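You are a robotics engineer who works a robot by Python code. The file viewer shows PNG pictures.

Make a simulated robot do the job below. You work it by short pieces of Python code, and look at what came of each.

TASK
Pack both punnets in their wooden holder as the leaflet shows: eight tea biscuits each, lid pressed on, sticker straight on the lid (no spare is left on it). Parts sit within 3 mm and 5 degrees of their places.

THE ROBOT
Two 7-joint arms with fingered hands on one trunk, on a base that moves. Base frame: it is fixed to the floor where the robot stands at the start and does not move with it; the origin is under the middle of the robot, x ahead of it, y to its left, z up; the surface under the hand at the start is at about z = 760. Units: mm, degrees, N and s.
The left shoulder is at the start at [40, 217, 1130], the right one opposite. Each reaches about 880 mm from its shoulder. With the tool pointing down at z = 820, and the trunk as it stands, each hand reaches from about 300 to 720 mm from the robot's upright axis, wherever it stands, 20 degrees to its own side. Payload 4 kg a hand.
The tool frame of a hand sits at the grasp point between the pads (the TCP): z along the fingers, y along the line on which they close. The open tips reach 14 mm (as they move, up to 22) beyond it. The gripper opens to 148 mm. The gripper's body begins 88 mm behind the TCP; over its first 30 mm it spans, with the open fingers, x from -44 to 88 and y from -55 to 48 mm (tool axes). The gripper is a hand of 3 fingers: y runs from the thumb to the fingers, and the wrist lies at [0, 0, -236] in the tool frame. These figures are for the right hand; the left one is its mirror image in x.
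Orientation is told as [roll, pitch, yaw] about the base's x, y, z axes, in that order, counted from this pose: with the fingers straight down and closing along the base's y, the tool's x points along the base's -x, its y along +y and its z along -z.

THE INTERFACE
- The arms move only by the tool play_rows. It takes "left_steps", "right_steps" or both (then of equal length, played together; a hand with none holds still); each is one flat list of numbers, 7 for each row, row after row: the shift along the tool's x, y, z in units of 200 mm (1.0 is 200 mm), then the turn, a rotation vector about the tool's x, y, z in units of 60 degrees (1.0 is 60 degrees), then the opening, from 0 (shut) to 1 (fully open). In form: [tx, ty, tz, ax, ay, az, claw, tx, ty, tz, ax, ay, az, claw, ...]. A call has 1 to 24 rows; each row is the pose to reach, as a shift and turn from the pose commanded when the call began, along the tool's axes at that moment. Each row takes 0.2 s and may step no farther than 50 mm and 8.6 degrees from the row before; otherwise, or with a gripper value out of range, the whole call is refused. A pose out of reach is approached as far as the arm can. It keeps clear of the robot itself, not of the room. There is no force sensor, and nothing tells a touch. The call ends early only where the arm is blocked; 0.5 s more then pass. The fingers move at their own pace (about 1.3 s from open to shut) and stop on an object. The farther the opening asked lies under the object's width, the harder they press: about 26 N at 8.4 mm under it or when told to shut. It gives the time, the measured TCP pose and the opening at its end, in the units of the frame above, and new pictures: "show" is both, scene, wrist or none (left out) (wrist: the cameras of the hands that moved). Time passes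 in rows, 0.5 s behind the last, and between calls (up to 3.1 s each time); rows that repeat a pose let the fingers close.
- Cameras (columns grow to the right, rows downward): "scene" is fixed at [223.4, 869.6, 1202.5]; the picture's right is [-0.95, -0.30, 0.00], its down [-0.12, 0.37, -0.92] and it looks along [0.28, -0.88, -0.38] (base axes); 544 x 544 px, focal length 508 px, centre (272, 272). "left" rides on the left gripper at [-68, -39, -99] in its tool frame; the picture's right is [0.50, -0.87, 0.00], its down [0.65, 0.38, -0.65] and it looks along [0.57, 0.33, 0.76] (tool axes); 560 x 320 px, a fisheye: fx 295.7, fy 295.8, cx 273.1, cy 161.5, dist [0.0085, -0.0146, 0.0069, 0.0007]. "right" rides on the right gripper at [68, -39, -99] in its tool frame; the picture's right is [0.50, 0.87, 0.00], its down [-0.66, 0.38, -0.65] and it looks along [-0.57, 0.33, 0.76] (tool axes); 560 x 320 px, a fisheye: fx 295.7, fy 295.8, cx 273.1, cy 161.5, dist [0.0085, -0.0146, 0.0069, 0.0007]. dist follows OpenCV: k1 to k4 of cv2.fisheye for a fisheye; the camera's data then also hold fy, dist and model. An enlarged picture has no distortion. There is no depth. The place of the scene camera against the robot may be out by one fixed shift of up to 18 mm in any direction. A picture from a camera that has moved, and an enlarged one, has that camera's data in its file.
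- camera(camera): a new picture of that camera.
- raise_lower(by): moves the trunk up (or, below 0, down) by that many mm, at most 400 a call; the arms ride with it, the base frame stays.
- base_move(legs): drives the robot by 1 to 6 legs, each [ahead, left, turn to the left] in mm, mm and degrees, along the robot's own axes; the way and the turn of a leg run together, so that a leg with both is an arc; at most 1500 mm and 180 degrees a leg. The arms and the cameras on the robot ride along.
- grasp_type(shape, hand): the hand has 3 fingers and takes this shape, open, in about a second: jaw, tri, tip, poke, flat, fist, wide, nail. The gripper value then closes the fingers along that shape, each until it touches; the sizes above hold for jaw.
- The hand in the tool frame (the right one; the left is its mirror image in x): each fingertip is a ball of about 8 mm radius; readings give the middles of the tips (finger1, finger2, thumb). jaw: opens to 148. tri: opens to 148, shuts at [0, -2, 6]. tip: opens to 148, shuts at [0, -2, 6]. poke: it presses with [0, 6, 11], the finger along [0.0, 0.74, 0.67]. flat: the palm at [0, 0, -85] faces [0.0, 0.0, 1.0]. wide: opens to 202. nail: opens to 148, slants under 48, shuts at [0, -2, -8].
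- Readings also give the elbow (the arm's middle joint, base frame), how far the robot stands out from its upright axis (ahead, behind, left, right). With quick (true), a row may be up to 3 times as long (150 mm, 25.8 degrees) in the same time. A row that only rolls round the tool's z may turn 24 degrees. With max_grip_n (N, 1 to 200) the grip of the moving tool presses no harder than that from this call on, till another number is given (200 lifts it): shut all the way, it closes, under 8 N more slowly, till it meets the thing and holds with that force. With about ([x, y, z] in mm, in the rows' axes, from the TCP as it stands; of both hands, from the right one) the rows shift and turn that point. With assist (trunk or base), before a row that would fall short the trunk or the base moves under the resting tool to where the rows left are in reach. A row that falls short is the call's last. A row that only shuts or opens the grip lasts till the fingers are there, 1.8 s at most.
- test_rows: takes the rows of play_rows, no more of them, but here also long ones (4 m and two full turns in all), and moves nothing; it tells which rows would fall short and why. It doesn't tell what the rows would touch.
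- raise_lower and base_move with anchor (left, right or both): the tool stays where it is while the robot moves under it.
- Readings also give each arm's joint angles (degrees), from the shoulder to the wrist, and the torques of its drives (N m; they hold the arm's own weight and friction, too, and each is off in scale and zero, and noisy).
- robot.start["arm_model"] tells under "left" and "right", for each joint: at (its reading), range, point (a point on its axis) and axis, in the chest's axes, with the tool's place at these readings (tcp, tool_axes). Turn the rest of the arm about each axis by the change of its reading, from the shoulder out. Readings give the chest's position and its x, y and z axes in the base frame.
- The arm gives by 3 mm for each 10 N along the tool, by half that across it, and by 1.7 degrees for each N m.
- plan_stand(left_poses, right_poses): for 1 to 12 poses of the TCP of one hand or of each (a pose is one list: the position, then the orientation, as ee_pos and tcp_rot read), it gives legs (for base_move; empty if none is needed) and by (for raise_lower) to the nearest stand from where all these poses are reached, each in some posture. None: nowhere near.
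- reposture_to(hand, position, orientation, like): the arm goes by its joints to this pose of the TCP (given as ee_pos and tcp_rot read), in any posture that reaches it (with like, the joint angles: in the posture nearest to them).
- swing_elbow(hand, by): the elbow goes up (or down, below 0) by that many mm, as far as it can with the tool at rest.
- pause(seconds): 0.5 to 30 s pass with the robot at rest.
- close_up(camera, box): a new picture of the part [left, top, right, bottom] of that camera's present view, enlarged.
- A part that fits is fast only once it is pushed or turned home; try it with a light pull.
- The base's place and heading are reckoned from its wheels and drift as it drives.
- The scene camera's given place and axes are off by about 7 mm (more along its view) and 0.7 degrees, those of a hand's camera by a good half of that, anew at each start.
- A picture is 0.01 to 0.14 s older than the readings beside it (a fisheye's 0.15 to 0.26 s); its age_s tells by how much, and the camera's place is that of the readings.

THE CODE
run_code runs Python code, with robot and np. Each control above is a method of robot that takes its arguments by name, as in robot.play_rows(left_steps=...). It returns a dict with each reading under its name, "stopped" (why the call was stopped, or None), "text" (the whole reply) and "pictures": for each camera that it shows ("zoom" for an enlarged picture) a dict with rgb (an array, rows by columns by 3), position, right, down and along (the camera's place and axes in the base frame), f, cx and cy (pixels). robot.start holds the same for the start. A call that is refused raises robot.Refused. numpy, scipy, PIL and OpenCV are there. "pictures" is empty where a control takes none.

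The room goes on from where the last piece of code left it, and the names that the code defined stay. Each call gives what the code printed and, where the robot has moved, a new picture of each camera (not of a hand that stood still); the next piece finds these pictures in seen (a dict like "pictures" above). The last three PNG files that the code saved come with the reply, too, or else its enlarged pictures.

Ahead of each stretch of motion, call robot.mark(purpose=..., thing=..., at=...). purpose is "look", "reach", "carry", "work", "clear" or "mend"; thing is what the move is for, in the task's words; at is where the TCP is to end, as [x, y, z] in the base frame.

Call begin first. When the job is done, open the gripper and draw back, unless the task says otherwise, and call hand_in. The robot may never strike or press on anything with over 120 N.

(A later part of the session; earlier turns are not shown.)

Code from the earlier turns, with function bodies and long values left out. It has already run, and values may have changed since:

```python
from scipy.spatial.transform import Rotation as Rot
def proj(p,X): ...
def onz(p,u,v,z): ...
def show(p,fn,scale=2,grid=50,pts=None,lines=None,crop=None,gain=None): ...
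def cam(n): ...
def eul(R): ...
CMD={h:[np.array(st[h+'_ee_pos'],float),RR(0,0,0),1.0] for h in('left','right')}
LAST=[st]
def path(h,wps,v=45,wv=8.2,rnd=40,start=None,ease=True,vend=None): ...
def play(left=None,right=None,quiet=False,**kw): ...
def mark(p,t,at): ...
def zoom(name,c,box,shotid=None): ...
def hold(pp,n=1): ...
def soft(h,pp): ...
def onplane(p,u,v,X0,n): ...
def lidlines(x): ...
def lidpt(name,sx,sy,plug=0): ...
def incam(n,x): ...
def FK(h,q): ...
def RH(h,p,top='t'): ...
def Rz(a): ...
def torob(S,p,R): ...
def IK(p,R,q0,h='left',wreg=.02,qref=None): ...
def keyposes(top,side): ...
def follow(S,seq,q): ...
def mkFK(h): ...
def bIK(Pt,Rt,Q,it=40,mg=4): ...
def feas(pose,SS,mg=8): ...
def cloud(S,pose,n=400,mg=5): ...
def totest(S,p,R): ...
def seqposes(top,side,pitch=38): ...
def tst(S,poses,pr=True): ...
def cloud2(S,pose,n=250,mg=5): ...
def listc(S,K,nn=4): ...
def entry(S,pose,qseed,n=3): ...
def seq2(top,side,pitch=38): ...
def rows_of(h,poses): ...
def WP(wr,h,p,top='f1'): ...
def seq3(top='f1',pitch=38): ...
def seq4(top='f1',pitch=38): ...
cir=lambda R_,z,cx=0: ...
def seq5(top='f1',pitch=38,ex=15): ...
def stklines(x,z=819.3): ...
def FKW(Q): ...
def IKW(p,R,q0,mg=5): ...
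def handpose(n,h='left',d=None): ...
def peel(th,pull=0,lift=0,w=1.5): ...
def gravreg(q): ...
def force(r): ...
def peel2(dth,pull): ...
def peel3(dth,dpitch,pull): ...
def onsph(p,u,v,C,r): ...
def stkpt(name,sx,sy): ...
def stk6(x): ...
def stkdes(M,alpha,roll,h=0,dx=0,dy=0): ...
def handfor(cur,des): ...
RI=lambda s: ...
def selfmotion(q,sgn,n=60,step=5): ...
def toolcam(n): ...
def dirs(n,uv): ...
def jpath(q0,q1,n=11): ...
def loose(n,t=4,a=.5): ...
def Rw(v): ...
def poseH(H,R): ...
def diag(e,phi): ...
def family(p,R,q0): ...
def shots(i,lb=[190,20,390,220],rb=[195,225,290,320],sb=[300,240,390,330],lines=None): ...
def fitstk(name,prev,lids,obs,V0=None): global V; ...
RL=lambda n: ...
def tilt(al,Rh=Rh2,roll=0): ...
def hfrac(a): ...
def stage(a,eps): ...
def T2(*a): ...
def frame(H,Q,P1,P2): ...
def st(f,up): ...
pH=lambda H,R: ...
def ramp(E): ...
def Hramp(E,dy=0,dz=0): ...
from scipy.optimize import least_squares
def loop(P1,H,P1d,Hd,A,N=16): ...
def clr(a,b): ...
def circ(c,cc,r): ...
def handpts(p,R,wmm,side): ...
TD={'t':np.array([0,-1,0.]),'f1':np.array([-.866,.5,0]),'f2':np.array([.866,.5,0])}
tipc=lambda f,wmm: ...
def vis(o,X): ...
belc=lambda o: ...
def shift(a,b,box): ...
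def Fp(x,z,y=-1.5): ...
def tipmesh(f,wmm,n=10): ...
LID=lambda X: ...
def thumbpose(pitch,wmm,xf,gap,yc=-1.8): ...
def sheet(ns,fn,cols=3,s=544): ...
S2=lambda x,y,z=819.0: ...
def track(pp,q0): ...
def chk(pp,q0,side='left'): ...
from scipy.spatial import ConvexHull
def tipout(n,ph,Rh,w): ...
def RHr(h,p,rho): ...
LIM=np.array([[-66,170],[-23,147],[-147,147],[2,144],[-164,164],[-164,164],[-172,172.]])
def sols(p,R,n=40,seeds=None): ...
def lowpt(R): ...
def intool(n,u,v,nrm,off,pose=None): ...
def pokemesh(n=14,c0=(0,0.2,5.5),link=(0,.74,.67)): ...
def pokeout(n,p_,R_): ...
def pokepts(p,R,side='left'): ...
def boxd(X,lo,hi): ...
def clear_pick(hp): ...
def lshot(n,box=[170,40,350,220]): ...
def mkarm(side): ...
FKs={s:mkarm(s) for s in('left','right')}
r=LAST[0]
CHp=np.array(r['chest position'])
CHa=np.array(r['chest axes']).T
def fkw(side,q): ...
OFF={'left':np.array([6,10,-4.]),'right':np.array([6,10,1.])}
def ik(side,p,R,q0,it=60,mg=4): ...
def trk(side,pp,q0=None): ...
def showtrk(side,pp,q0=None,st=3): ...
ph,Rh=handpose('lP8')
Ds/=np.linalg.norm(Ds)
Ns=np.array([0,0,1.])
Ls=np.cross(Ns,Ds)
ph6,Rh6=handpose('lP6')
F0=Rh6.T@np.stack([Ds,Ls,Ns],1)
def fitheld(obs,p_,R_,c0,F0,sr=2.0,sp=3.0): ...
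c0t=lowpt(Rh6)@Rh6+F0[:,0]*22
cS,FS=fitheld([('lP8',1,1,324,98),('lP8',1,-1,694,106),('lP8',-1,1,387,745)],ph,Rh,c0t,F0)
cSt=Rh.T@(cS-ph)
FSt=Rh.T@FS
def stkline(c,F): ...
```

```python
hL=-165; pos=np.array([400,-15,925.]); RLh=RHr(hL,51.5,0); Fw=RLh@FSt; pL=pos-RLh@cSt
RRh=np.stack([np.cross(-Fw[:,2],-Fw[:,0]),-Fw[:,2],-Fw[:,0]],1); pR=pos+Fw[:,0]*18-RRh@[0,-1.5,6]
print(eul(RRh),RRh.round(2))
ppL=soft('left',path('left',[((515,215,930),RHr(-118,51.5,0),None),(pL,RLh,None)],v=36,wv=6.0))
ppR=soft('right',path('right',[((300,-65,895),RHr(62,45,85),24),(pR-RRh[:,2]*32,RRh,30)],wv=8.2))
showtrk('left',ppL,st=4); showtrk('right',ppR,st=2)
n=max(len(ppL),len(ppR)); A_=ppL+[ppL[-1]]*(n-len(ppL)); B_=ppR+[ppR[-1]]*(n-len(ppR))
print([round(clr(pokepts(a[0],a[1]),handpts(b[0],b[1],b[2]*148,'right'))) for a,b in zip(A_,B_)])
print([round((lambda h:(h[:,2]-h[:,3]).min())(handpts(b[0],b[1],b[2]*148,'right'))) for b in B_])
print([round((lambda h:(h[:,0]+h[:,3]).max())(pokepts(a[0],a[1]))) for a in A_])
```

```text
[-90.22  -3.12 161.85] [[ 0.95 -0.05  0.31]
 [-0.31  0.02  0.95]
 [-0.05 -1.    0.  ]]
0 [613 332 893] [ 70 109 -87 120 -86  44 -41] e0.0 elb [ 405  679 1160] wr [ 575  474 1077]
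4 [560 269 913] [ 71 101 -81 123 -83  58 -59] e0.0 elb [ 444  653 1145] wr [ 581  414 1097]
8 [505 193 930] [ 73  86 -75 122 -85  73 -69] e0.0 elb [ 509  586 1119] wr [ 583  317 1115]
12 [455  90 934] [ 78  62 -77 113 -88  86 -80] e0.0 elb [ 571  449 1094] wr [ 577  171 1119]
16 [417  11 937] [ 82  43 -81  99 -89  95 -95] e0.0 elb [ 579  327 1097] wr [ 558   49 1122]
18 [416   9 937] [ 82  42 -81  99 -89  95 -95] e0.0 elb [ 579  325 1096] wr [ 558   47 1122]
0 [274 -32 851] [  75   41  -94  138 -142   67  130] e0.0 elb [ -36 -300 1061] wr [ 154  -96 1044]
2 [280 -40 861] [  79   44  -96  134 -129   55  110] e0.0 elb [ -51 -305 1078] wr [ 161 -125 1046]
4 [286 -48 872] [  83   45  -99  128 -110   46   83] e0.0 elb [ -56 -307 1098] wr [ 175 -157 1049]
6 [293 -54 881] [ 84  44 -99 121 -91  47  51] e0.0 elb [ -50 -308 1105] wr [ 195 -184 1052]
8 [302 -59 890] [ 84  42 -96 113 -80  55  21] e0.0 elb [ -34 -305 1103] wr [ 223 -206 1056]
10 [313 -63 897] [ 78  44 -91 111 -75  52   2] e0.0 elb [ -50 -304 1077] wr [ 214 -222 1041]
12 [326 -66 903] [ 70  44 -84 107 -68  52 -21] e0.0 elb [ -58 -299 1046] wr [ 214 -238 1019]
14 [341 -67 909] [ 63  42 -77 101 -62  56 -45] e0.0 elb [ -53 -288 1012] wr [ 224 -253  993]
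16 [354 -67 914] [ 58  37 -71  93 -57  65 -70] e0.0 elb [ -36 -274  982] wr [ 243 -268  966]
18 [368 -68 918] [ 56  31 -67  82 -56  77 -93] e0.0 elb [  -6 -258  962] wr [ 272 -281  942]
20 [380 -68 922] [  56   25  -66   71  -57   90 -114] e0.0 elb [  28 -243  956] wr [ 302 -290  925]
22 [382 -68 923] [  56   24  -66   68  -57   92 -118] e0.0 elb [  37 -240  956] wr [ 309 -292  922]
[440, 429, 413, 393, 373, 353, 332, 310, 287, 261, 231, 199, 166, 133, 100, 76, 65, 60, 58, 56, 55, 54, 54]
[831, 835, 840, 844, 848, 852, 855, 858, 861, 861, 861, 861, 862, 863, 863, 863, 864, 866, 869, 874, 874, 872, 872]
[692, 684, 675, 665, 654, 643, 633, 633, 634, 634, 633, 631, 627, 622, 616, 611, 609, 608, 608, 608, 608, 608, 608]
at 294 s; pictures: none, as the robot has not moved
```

```python
mark('carry','sticker 2',pL)
r=play(left=ppL,right=ppR)
zoom('lH1','left',[150,0,390,240]); zoom('rH1','right',[170,20,410,260]); zoom('sH1','scene',[240,170,370,300])
for n,fn in zip(['lH1','rH1','sH1'],['a.png','b.png','c.png']): show(cam(n),fn,scale=2,grid=50)
```

```text
left t 299.6 pos [415.4, 8.5, 937.8] err [-0.5  -0.85  0.47] rot [-38.5, 0.1, -74.9] w 0.0 tips [[-17.0, 9.0, -32.8], [16.1, 9.3, -32.6], [-0.1, 0.1, 6.3]] q [83.0, 43.4, -82.0, 100.5, -87.1, 92.5, -94.2] elb [575.9, 326.5, 1103.7]
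right t 299.6 pos [381.6, -70.2, 922.3] err [-0.87 -2.02 -0.99] rot [-90.1, -3.2, 161.5] w 28.5 tips [[20.1, 12.0, 6.5], [-19.8, 11.6, 6.0], [0.2, -22.5, 4.9]] q [55.7, 24.4, -65.1, 69.6, -58.5, 91.5, -117.0] elb [30.4, -241.5, 952.8]
at 300 s; pictures: scene, right, left, a.png, b.png, c.png
```

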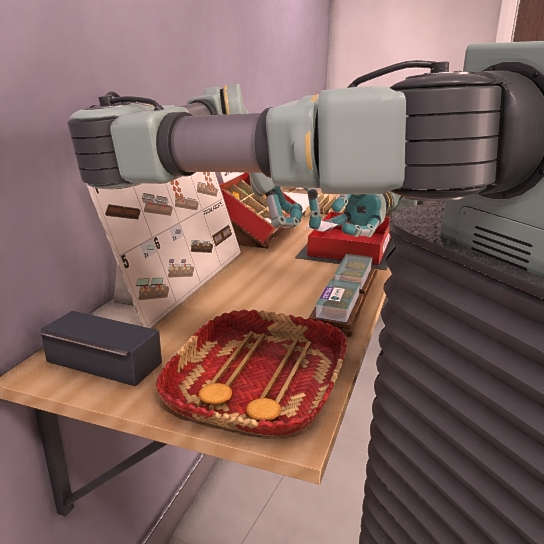

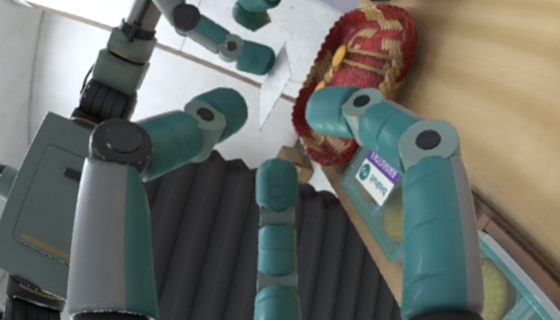

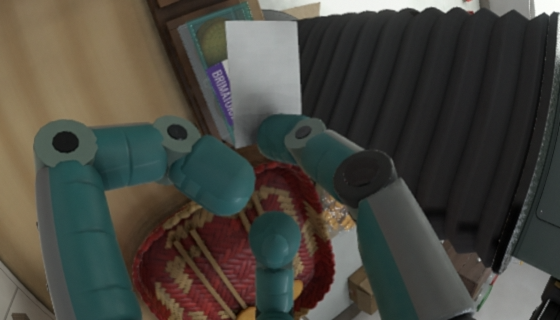

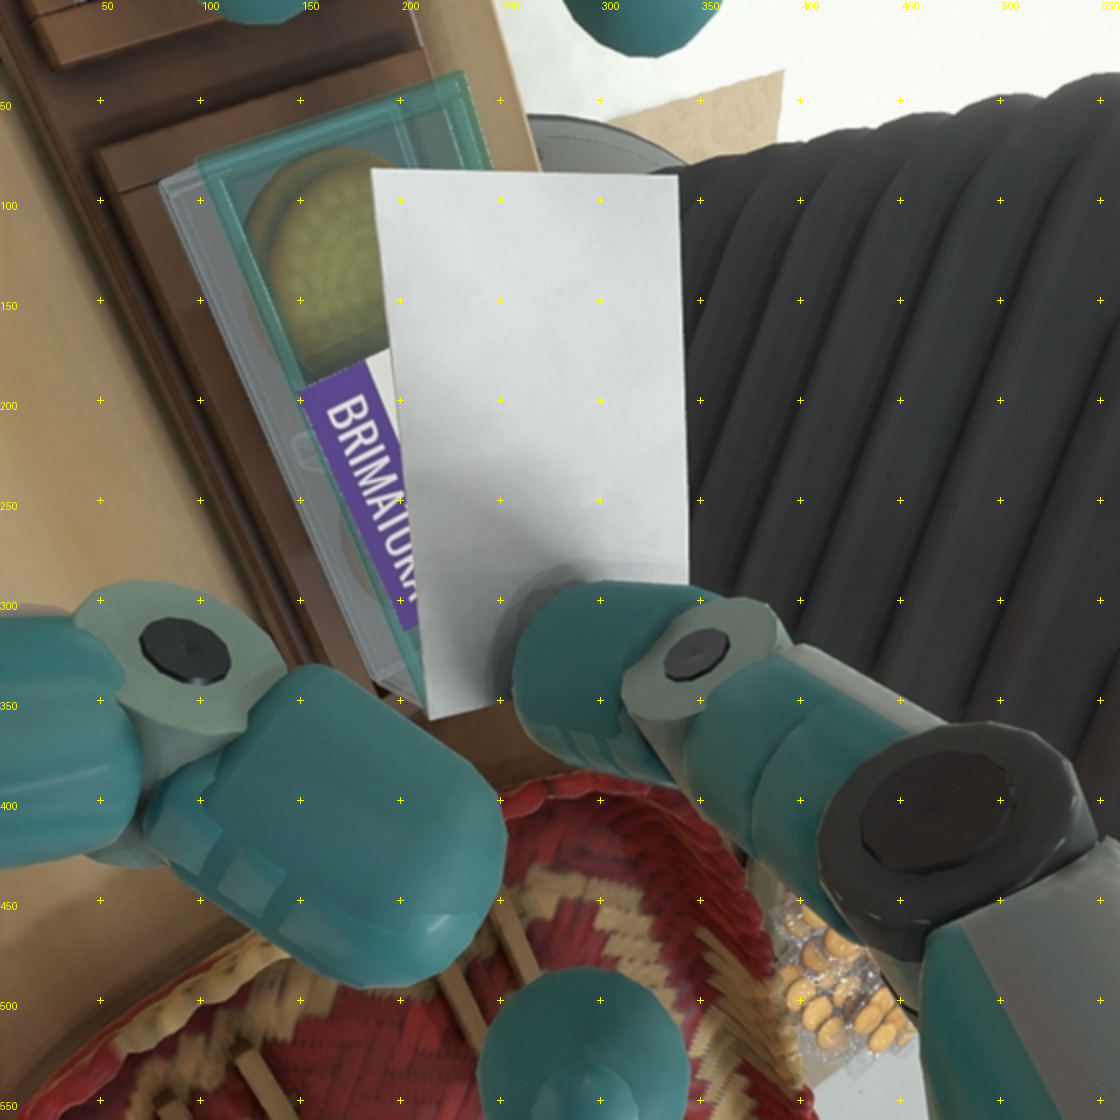

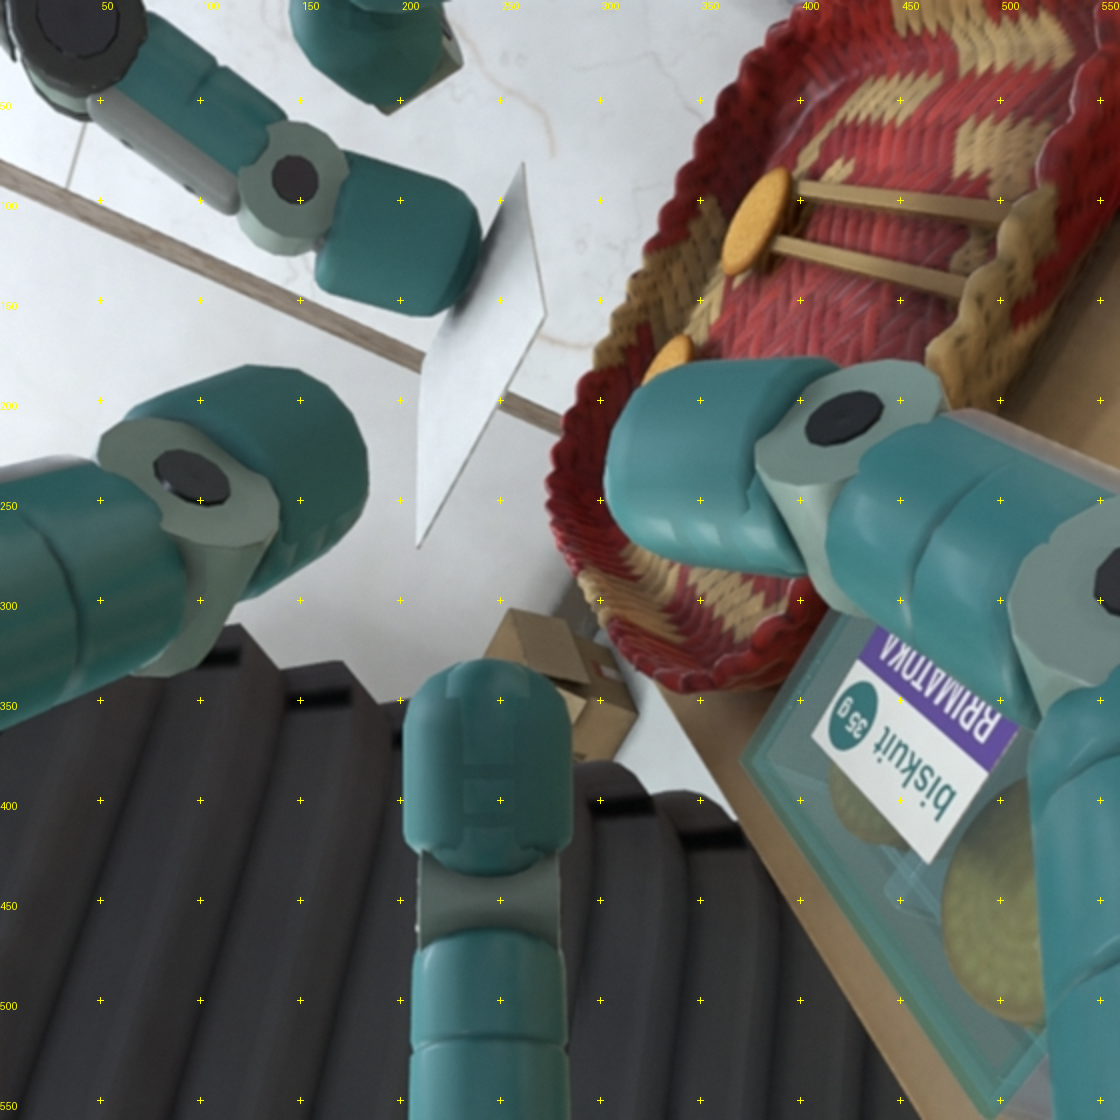

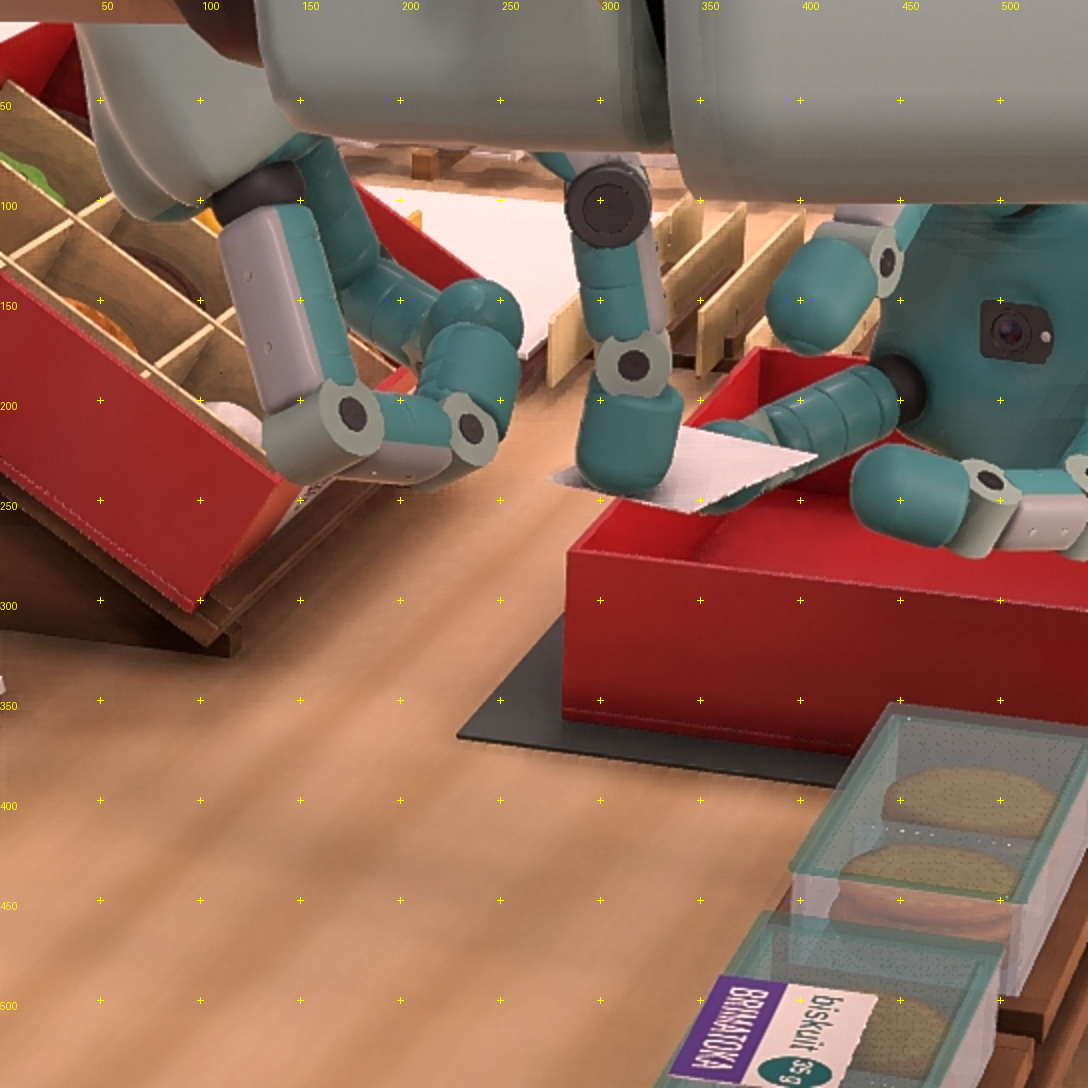

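```python
pl,Rl=handpose('lH1'); pr,Rr=handpose('rH1','right',np.zeros(6))
print(pl-CMD['left'][0],pr-CMD['right'][0],eul(Rr))
oL=[('lH1',1,1,371,168),('lH1',1,-1,678,176),('lH1',-1,1,429,720)]
oR=[('rH1',1,1,546,317),('rH1',1,-1,418,548),('rH1',-1,1,523,162),('rH1',-1,-1,421,370)]
oS=[('sH1',-1,1,550,479),('sH1',-1,-1,692,513),('sH1',1,-1,818,456)]
for ob_ in (oL,oR,oL+oR,oL+oR+oS):
    c,F=fitheld(ob_,pl,Rl,cSt,FSt,sr=3,sp=4); print('   world',c.round(1),'in right tool',(Rr.T@(c+F[:,0]*18-pr)).round(1),(Rr.T@F).round(2).T[[0,2]])
def tipoutR(n,p_,R_,tips):
    return [circ(cam(n),p_+R_@np.array(t),10) for t in tips]
show(cam('rH1'),'a.png',scale=2,grid=50,lines=stkline(c,F)+tipoutR('rH1',pr,Rr,LAST[0]['right_fingertips'])+pokeout('rH1',pl,Rl))
show(cam('sH1'),'b.png',scale=2,grid=50,lines=stkline(c,F)+tipoutR('sH1',pr,Rr,LAST[0]['right_fingertips'])+pokeout('sH1',pl,Rl))
```

```text
[ 0.23 -0.85 -0.83] [-4.91 -1.9  -1.39] [-90.32  -3.87 161.74]
[-0.07  1.77 -0.94  2.64  0.99 -0.1 ] res [-0.1  0.1  0.1  0.   0.  -0.1]
   world [402.4 -15.5 923.8] in right tool [ 6.4 -1.8 41.6] [[ 0.01  0.01 -1.  ]
 [-0.06 -1.   -0.01]]
[ 0.1  -0.79  1.39  2.97  0.84  0.58] res [ 0.4 -1.2 -0.5  1.6 -0.7  2.   0.8 -2.5]
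   world [399.  -16.3 923.6] in right tool [ 3.7 -1.4 39.8] [[ 0.02  0.01 -1.  ]
 [-0.07 -1.   -0.01]]
[0.73 0.93 1.08 2.39 1.11 0.45] res [ 8.5 -0.2  5.1 -2.9 10.1 -6.2  8.8 -6.3  5.5 -4.7  5.1 -2.6  4.8 -7.9]
   world [400.3 -15.3 922.7] in right tool [ 4.7 -0.5 41.2] [[ 0.02  0.02 -1.  ]
 [-0.06 -1.   -0.02]]
[0.84 0.94 1.36 2.72 0.93 0.56] res [ 9.4  0.1  4.8 -2.9 11.  -6.6  8.6 -5.5  6.4 -3.6  5.4 -1.1  6.  -6.3 -4.  -0.6 -1.6 -2.8 -2.9 -2.3]
   world [400.1 -15.2 922.5] in right tool [ 4.5 -0.3 41.2] [[ 0.02  0.01 -1.  ]
 [-0.06 -1.   -0.01]]
at 300 s; pictures: a.png, b.png
```

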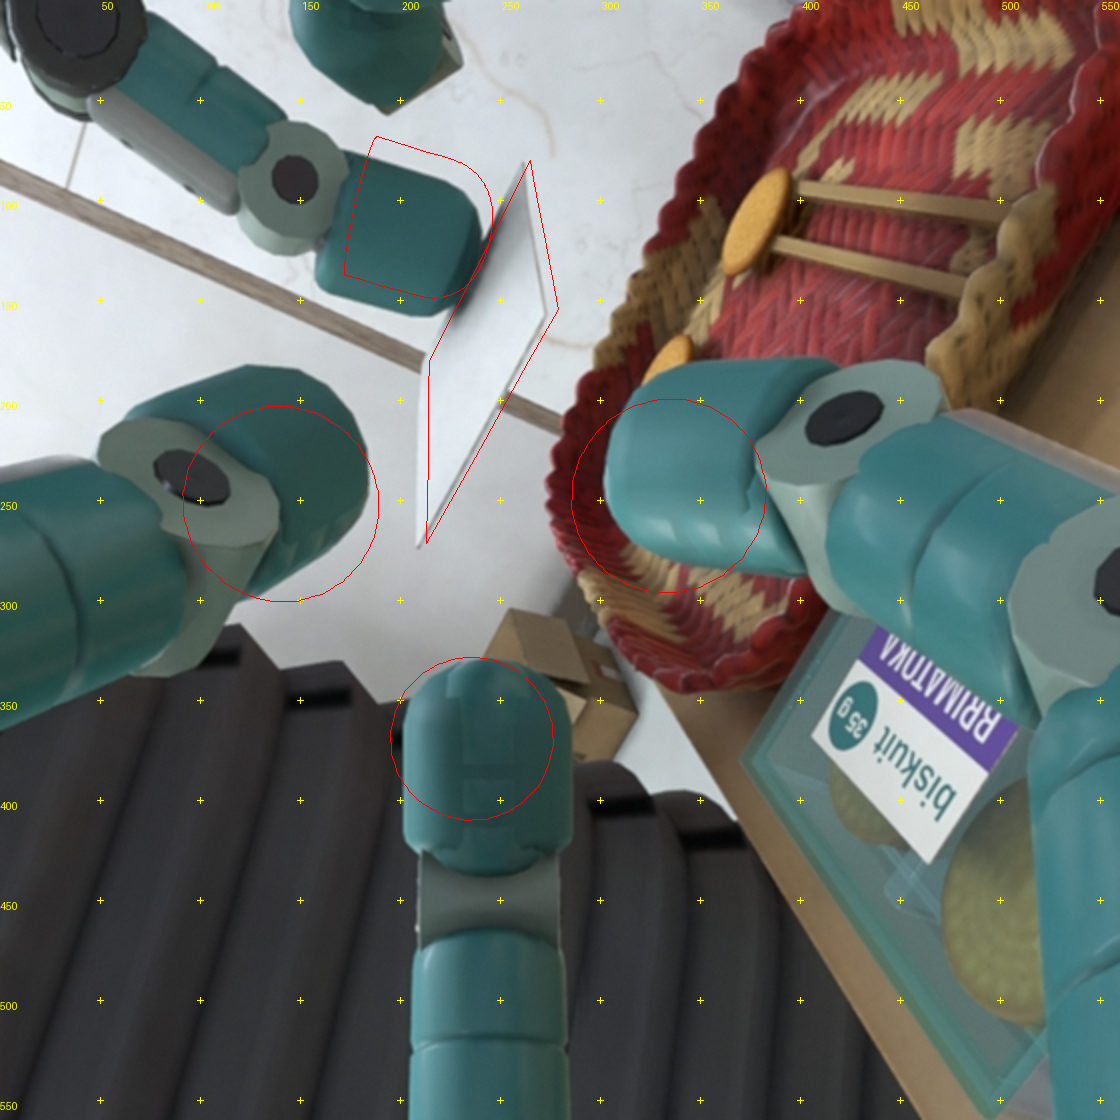

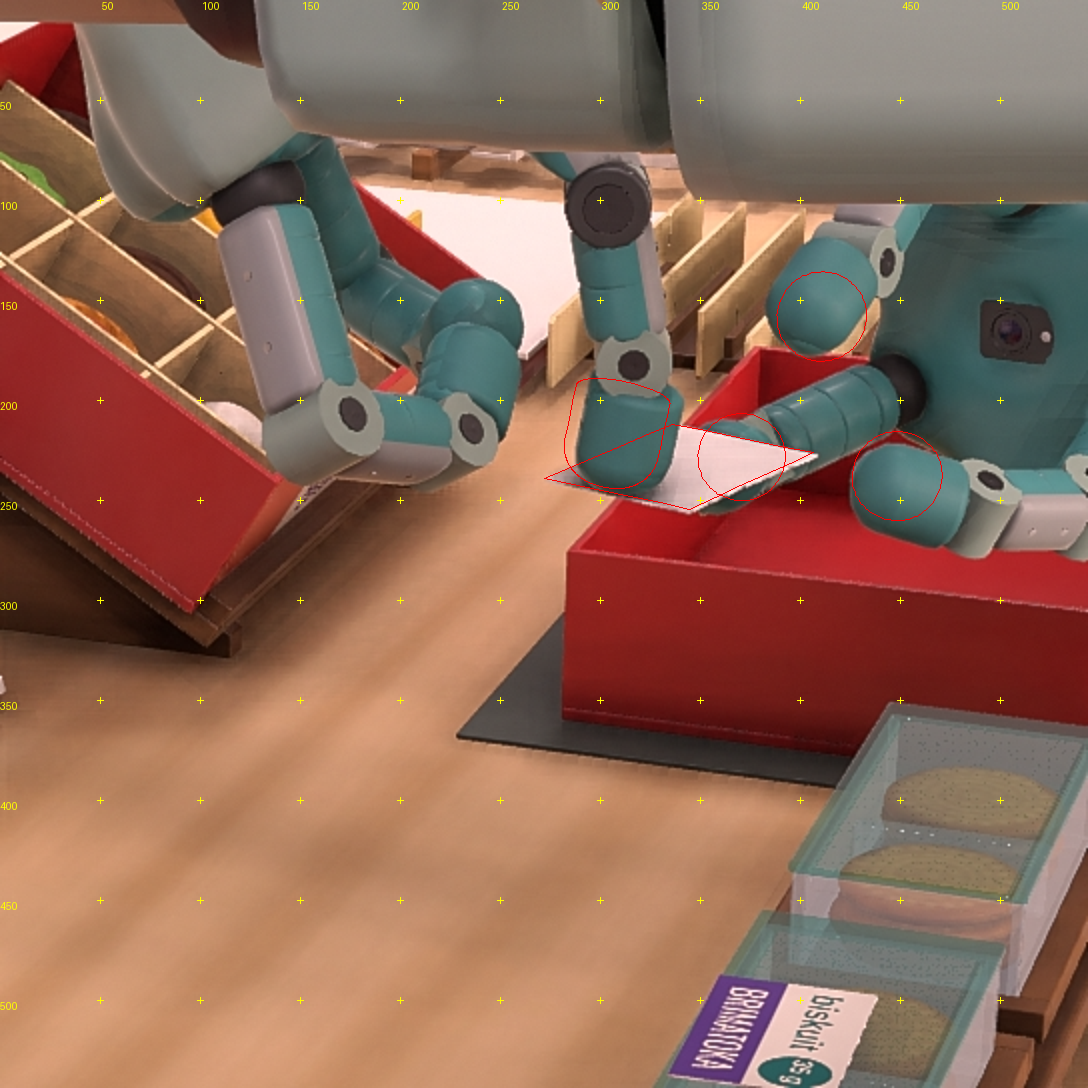

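```python
c0,Rc,_=CMD['right']; R1=Rc@Rot.from_euler('z',-3.5,degrees=True).as_matrix(); p1=c0+Rc@[3.5,0,35]
pp=soft('right',path('right',[(p1,R1,24)],v=14))
mark('reach','sticker 2',p1)
r=play(right=pp)
zoom('lH2','left',[170,0,370,200]); zoom('rH2','right',[200,60,380,240]); zoom('sH2','scene',[280,190,360,270])
for n,fn in zip(['lH2','rH2','sH2'],['a.png','b.png','c.png']): show(cam(n),fn,scale=2,grid=50)
```

```text
right t 301.1 pos [396.6, -38.3, 921.1] err [-0.1  -2.29 -2.13] rot [-90.0, 0.3, 161.8] w 23.6 tips [[17.0, 10.8, 6.6], [-16.8, 10.3, 6.1], [0.0, -20.0, 5.5]] q [54.6, 21.6, -64.6, 71.9, -59.2, 86.9, -116.9] elb [41.5, -226.5, 942.4]
at 301 s; pictures: scene, right, a.png, b.png, c.png
```

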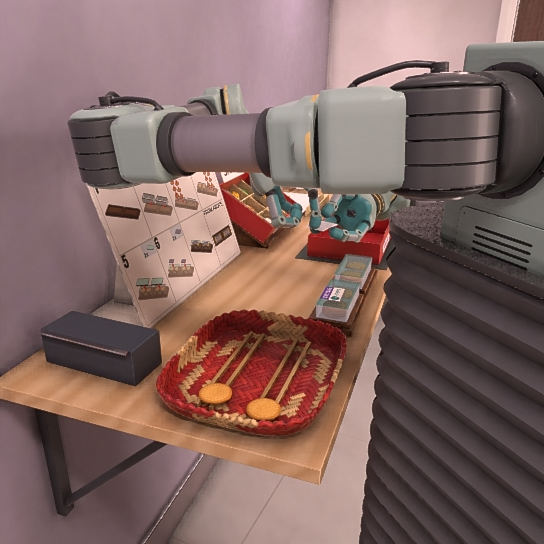

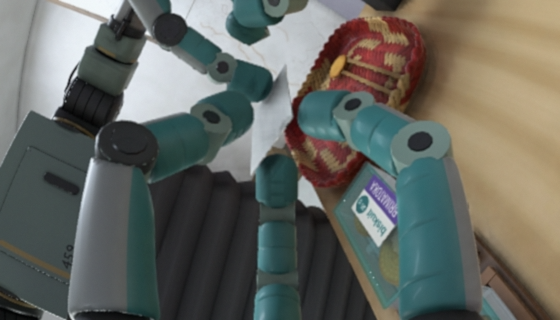

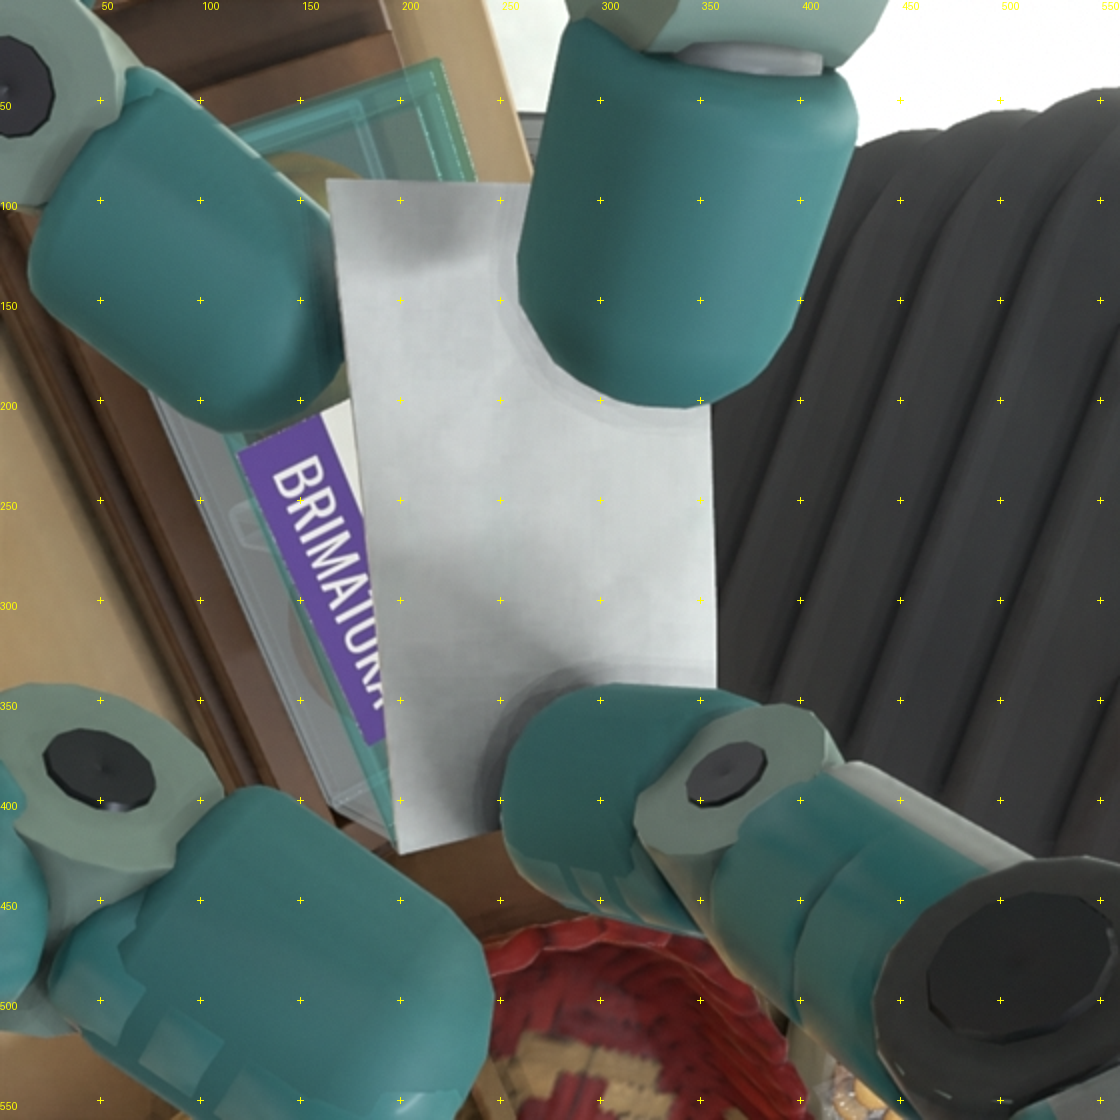

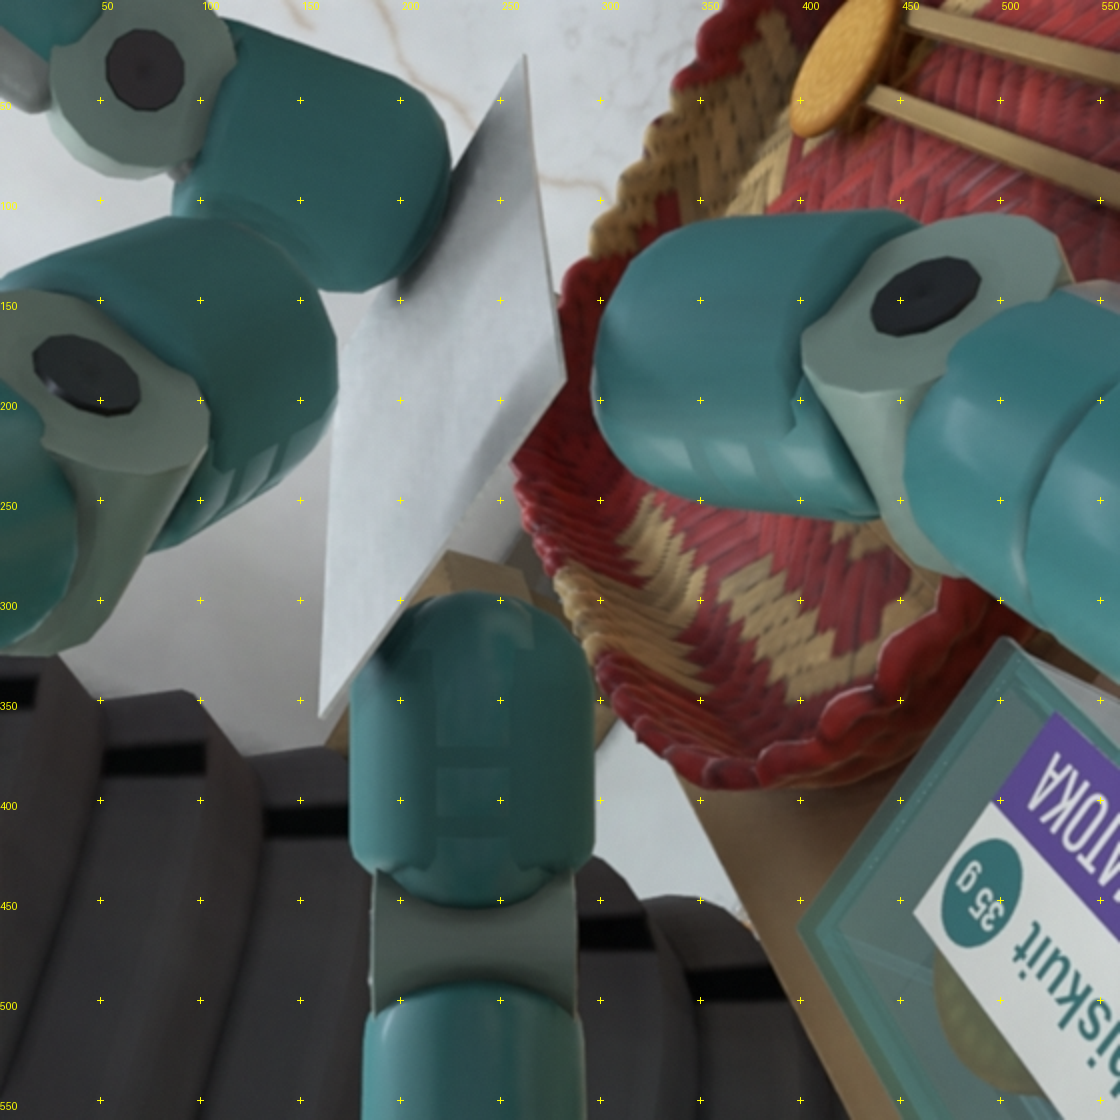

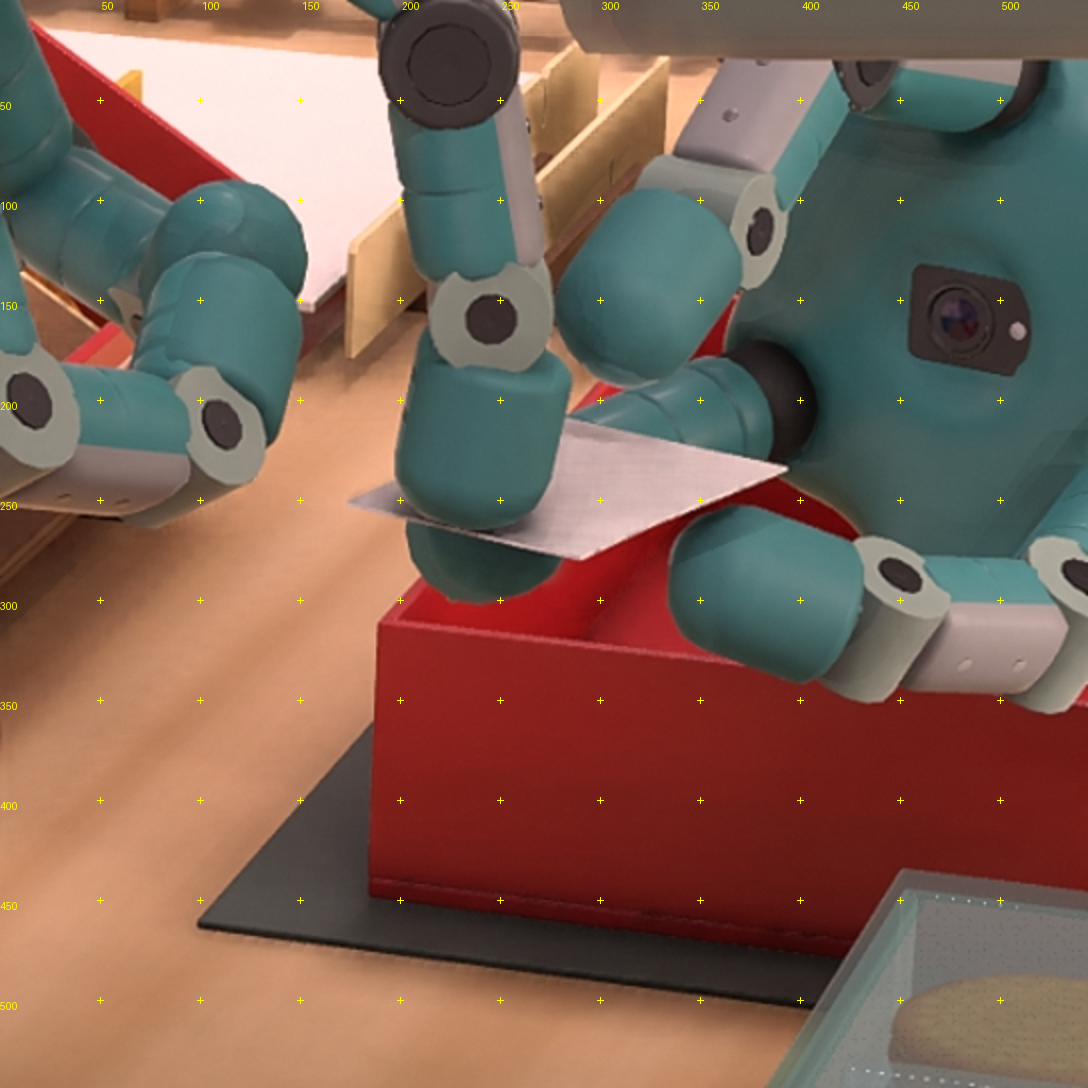

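```python
def linkmesh(c0,inw,a=.81,b=.59,n=8,L=12):
    z=np.array([0,0,1.]); inw=np.array(inw,float); nn=np.hypot(a,b); a/=nn;b/=nn; link=a*inw+b*z; back=-b*inw+a*z; tan=np.cross(link,back)
    c=np.array(c0)+2.2*back-.2*link; out=[]
    for t in np.linspace(0,2*np.pi,24,endpoint=False):
        e=back*np.cos(t)+tan*np.sin(t)
        for u in np.linspace(0,np.pi/2,n): out.append(c+e*(2.4+7.7*np.cos(u))+link*7.7*np.sin(u))
        for s in np.linspace(2,L,4): out.append(c+e*10.1-link*s)
    return np.array(out)
def jawmeshes(w):
    return [linkmesh(tipc('f1',w),-TD['f1']),linkmesh(tipc('f2',w),-TD['f2']),linkmesh(tipc('t',w),-TD['t'],.6,.8)]
def outl(n,p_,R_,Ms):
    out=[]
    for M in Ms:
        X=M@R_.T+p_; h=ConvexHull(proj(cam(n),X)).vertices; out.append(X[np.r_[h,h[0]]])
    return out
pl,Rl=handpose('lH2'); pr,Rr=handpose('rH2','right',np.zeros(6)); print(pr-CMD['right'][0])
oL=[('lH2',1,1,327,179),('lH2',-1,1,399,854)]
oR=[('rH2',1,1,567,380),('rH2',1,-1,319,718),('rH2',-1,1,524,53)]
oS=[('sH2',-1,1,348,502),('sH2',-1,-1,581,559),('sH2',1,-1,788,468)]
cSt2=Rl.T@(np.array([402.4,-15.5,923.8])-pl); FSt2=FSt@Rot.from_rotvec(np.radians([2.7,1,0])).as_matrix()
for nm,ob_ in (('lH2',oL),('rH2',oR),('sH2',oS)):
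    c,F=fitheld(ob_,pl,Rl,cSt2,FSt2,sr=1,sp=2); print('   world',c.round(1),'in right tool',(Rr.T@(c+F[:,0]*18-pr)).round(1),(Rr.T@F).round(2).T[[0,2]])
    show(cam(nm),{'l':'a','r':'b','s':'c'}[nm[0]]+'.png',scale=2,grid=50,lines=stkline(c,F)+outl(nm,pr,Rr,jawmeshes(23.8)))
```

```text
[-2.72 -1.28 -1.78]
[ 0.1   0.1   0.09 -0.01 -0.01 -0.01] res [-0. -0.  0.  0.]
   world [402.4 -15.4 923.7] in right tool [ 1.3 -1.8  5.4] [[ 0.    0.02 -1.  ]
 [-0.   -1.   -0.02]]
[ 1.53  0.3  -0.49 -0.24  0.32  0.03] res [-0.  -0.1 -0.   0.2  0.1 -0. ]
   world [402.5 -13.9 924. ] in right tool [ 1.  -2.   6.9] [[ 0.    0.02 -1.  ]
 [ 0.   -1.   -0.02]]
[ 0.47 -1.59  3.16  1.11 -0.07 -0.3 ] res [-0.3  0.3  0.2 -0.3  0.  -0. ]
   world [399.2 -15.9 922.3] in right tool [-1.7 -0.5  3.9] [[-0.    0.01 -1.  ]
 [-0.02 -1.   -0.01]]
at 301 s; pictures: a.png, b.png, c.png
```

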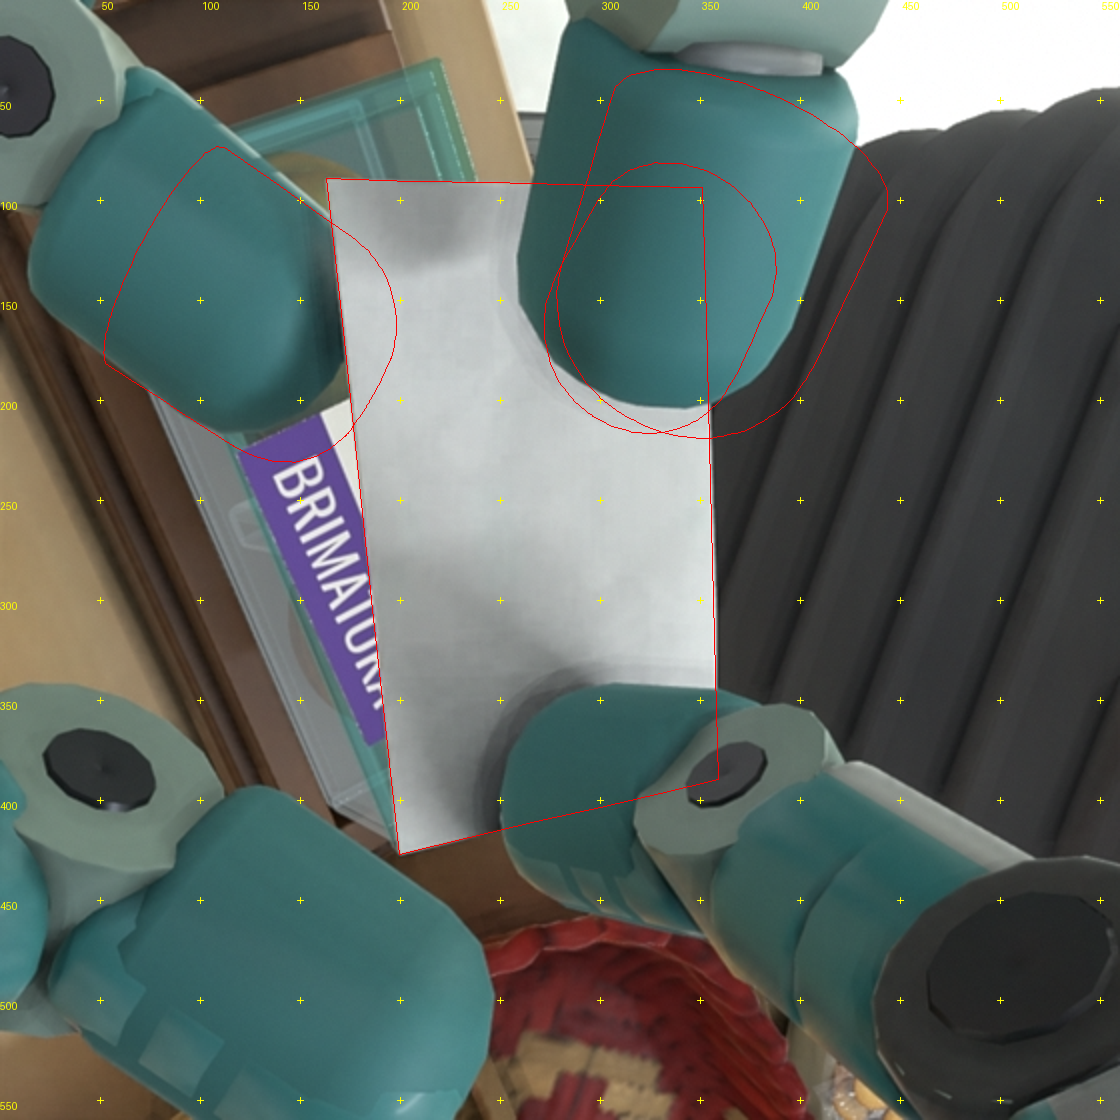

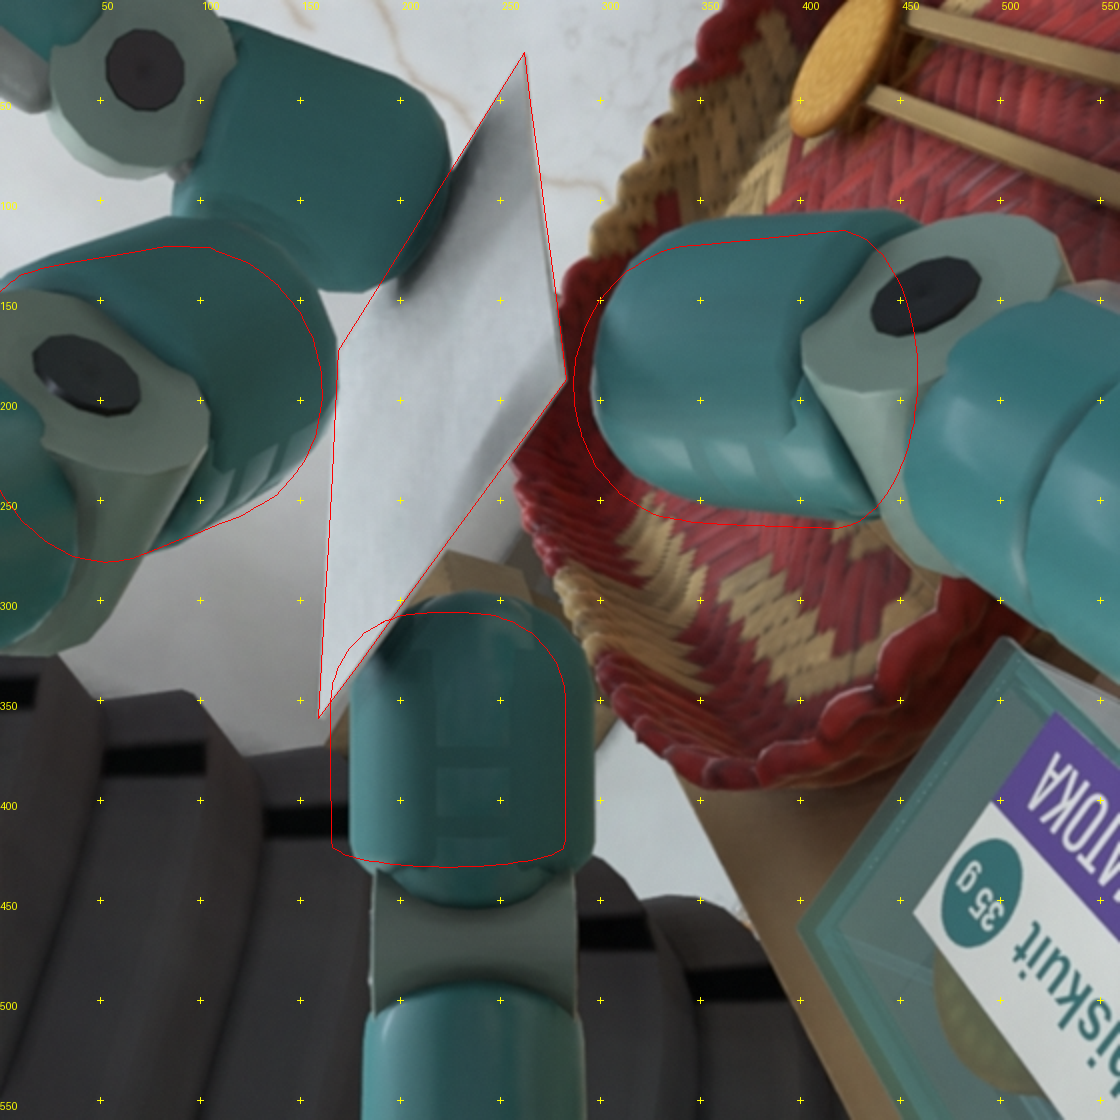

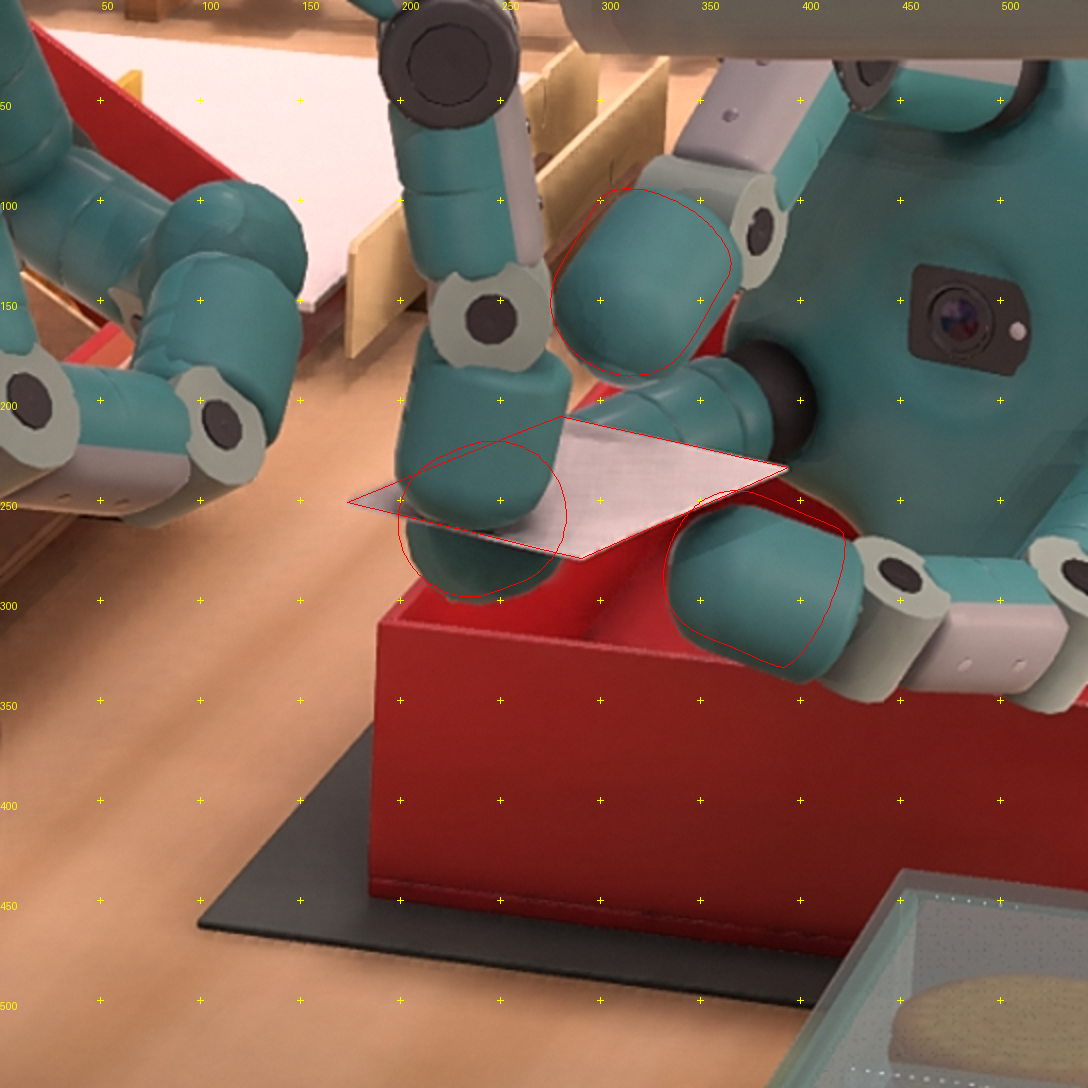

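```python
c0,Rc,_=CMD['right']; p1=c0+Rc@[-1.0,0,1.2]
pp=[(p1,Rc,16/148),(p1,Rc,9/148),(p1,Rc,2.5/148),(p1,Rc,2.5/148),(p1,Rc,2.5/148)]
mark('reach','sticker 2',p1)
r=play(right=pp)
zoom('lH3','left',[170,0,370,200]); zoom('rH3','right',[200,60,380,240]); zoom('sH3','scene',[280,190,360,270])
for n,fn in zip(['lH3','rH3','sH3'],['a.png','b.png','c.png']): show(cam(n),fn,scale=2,grid=50)
```

```text
right t 302.8 pos [396.2, -38.0, 921.7] err [ 0.08 -3.44 -1.53] rot [-90.0, 0.3, 161.8] w 8.2 tips [[6.4, 4.3, 2.8], [-4.7, 3.5, 2.8], [0.1, -7.3, 3.7]] q [54.5, 21.6, -64.5, 72.3, -59.2, 86.5, -116.6] elb [41.5, -226.5, 942.4]
at 303 s; pictures: scene, right, a.png, b.png, c.png
```

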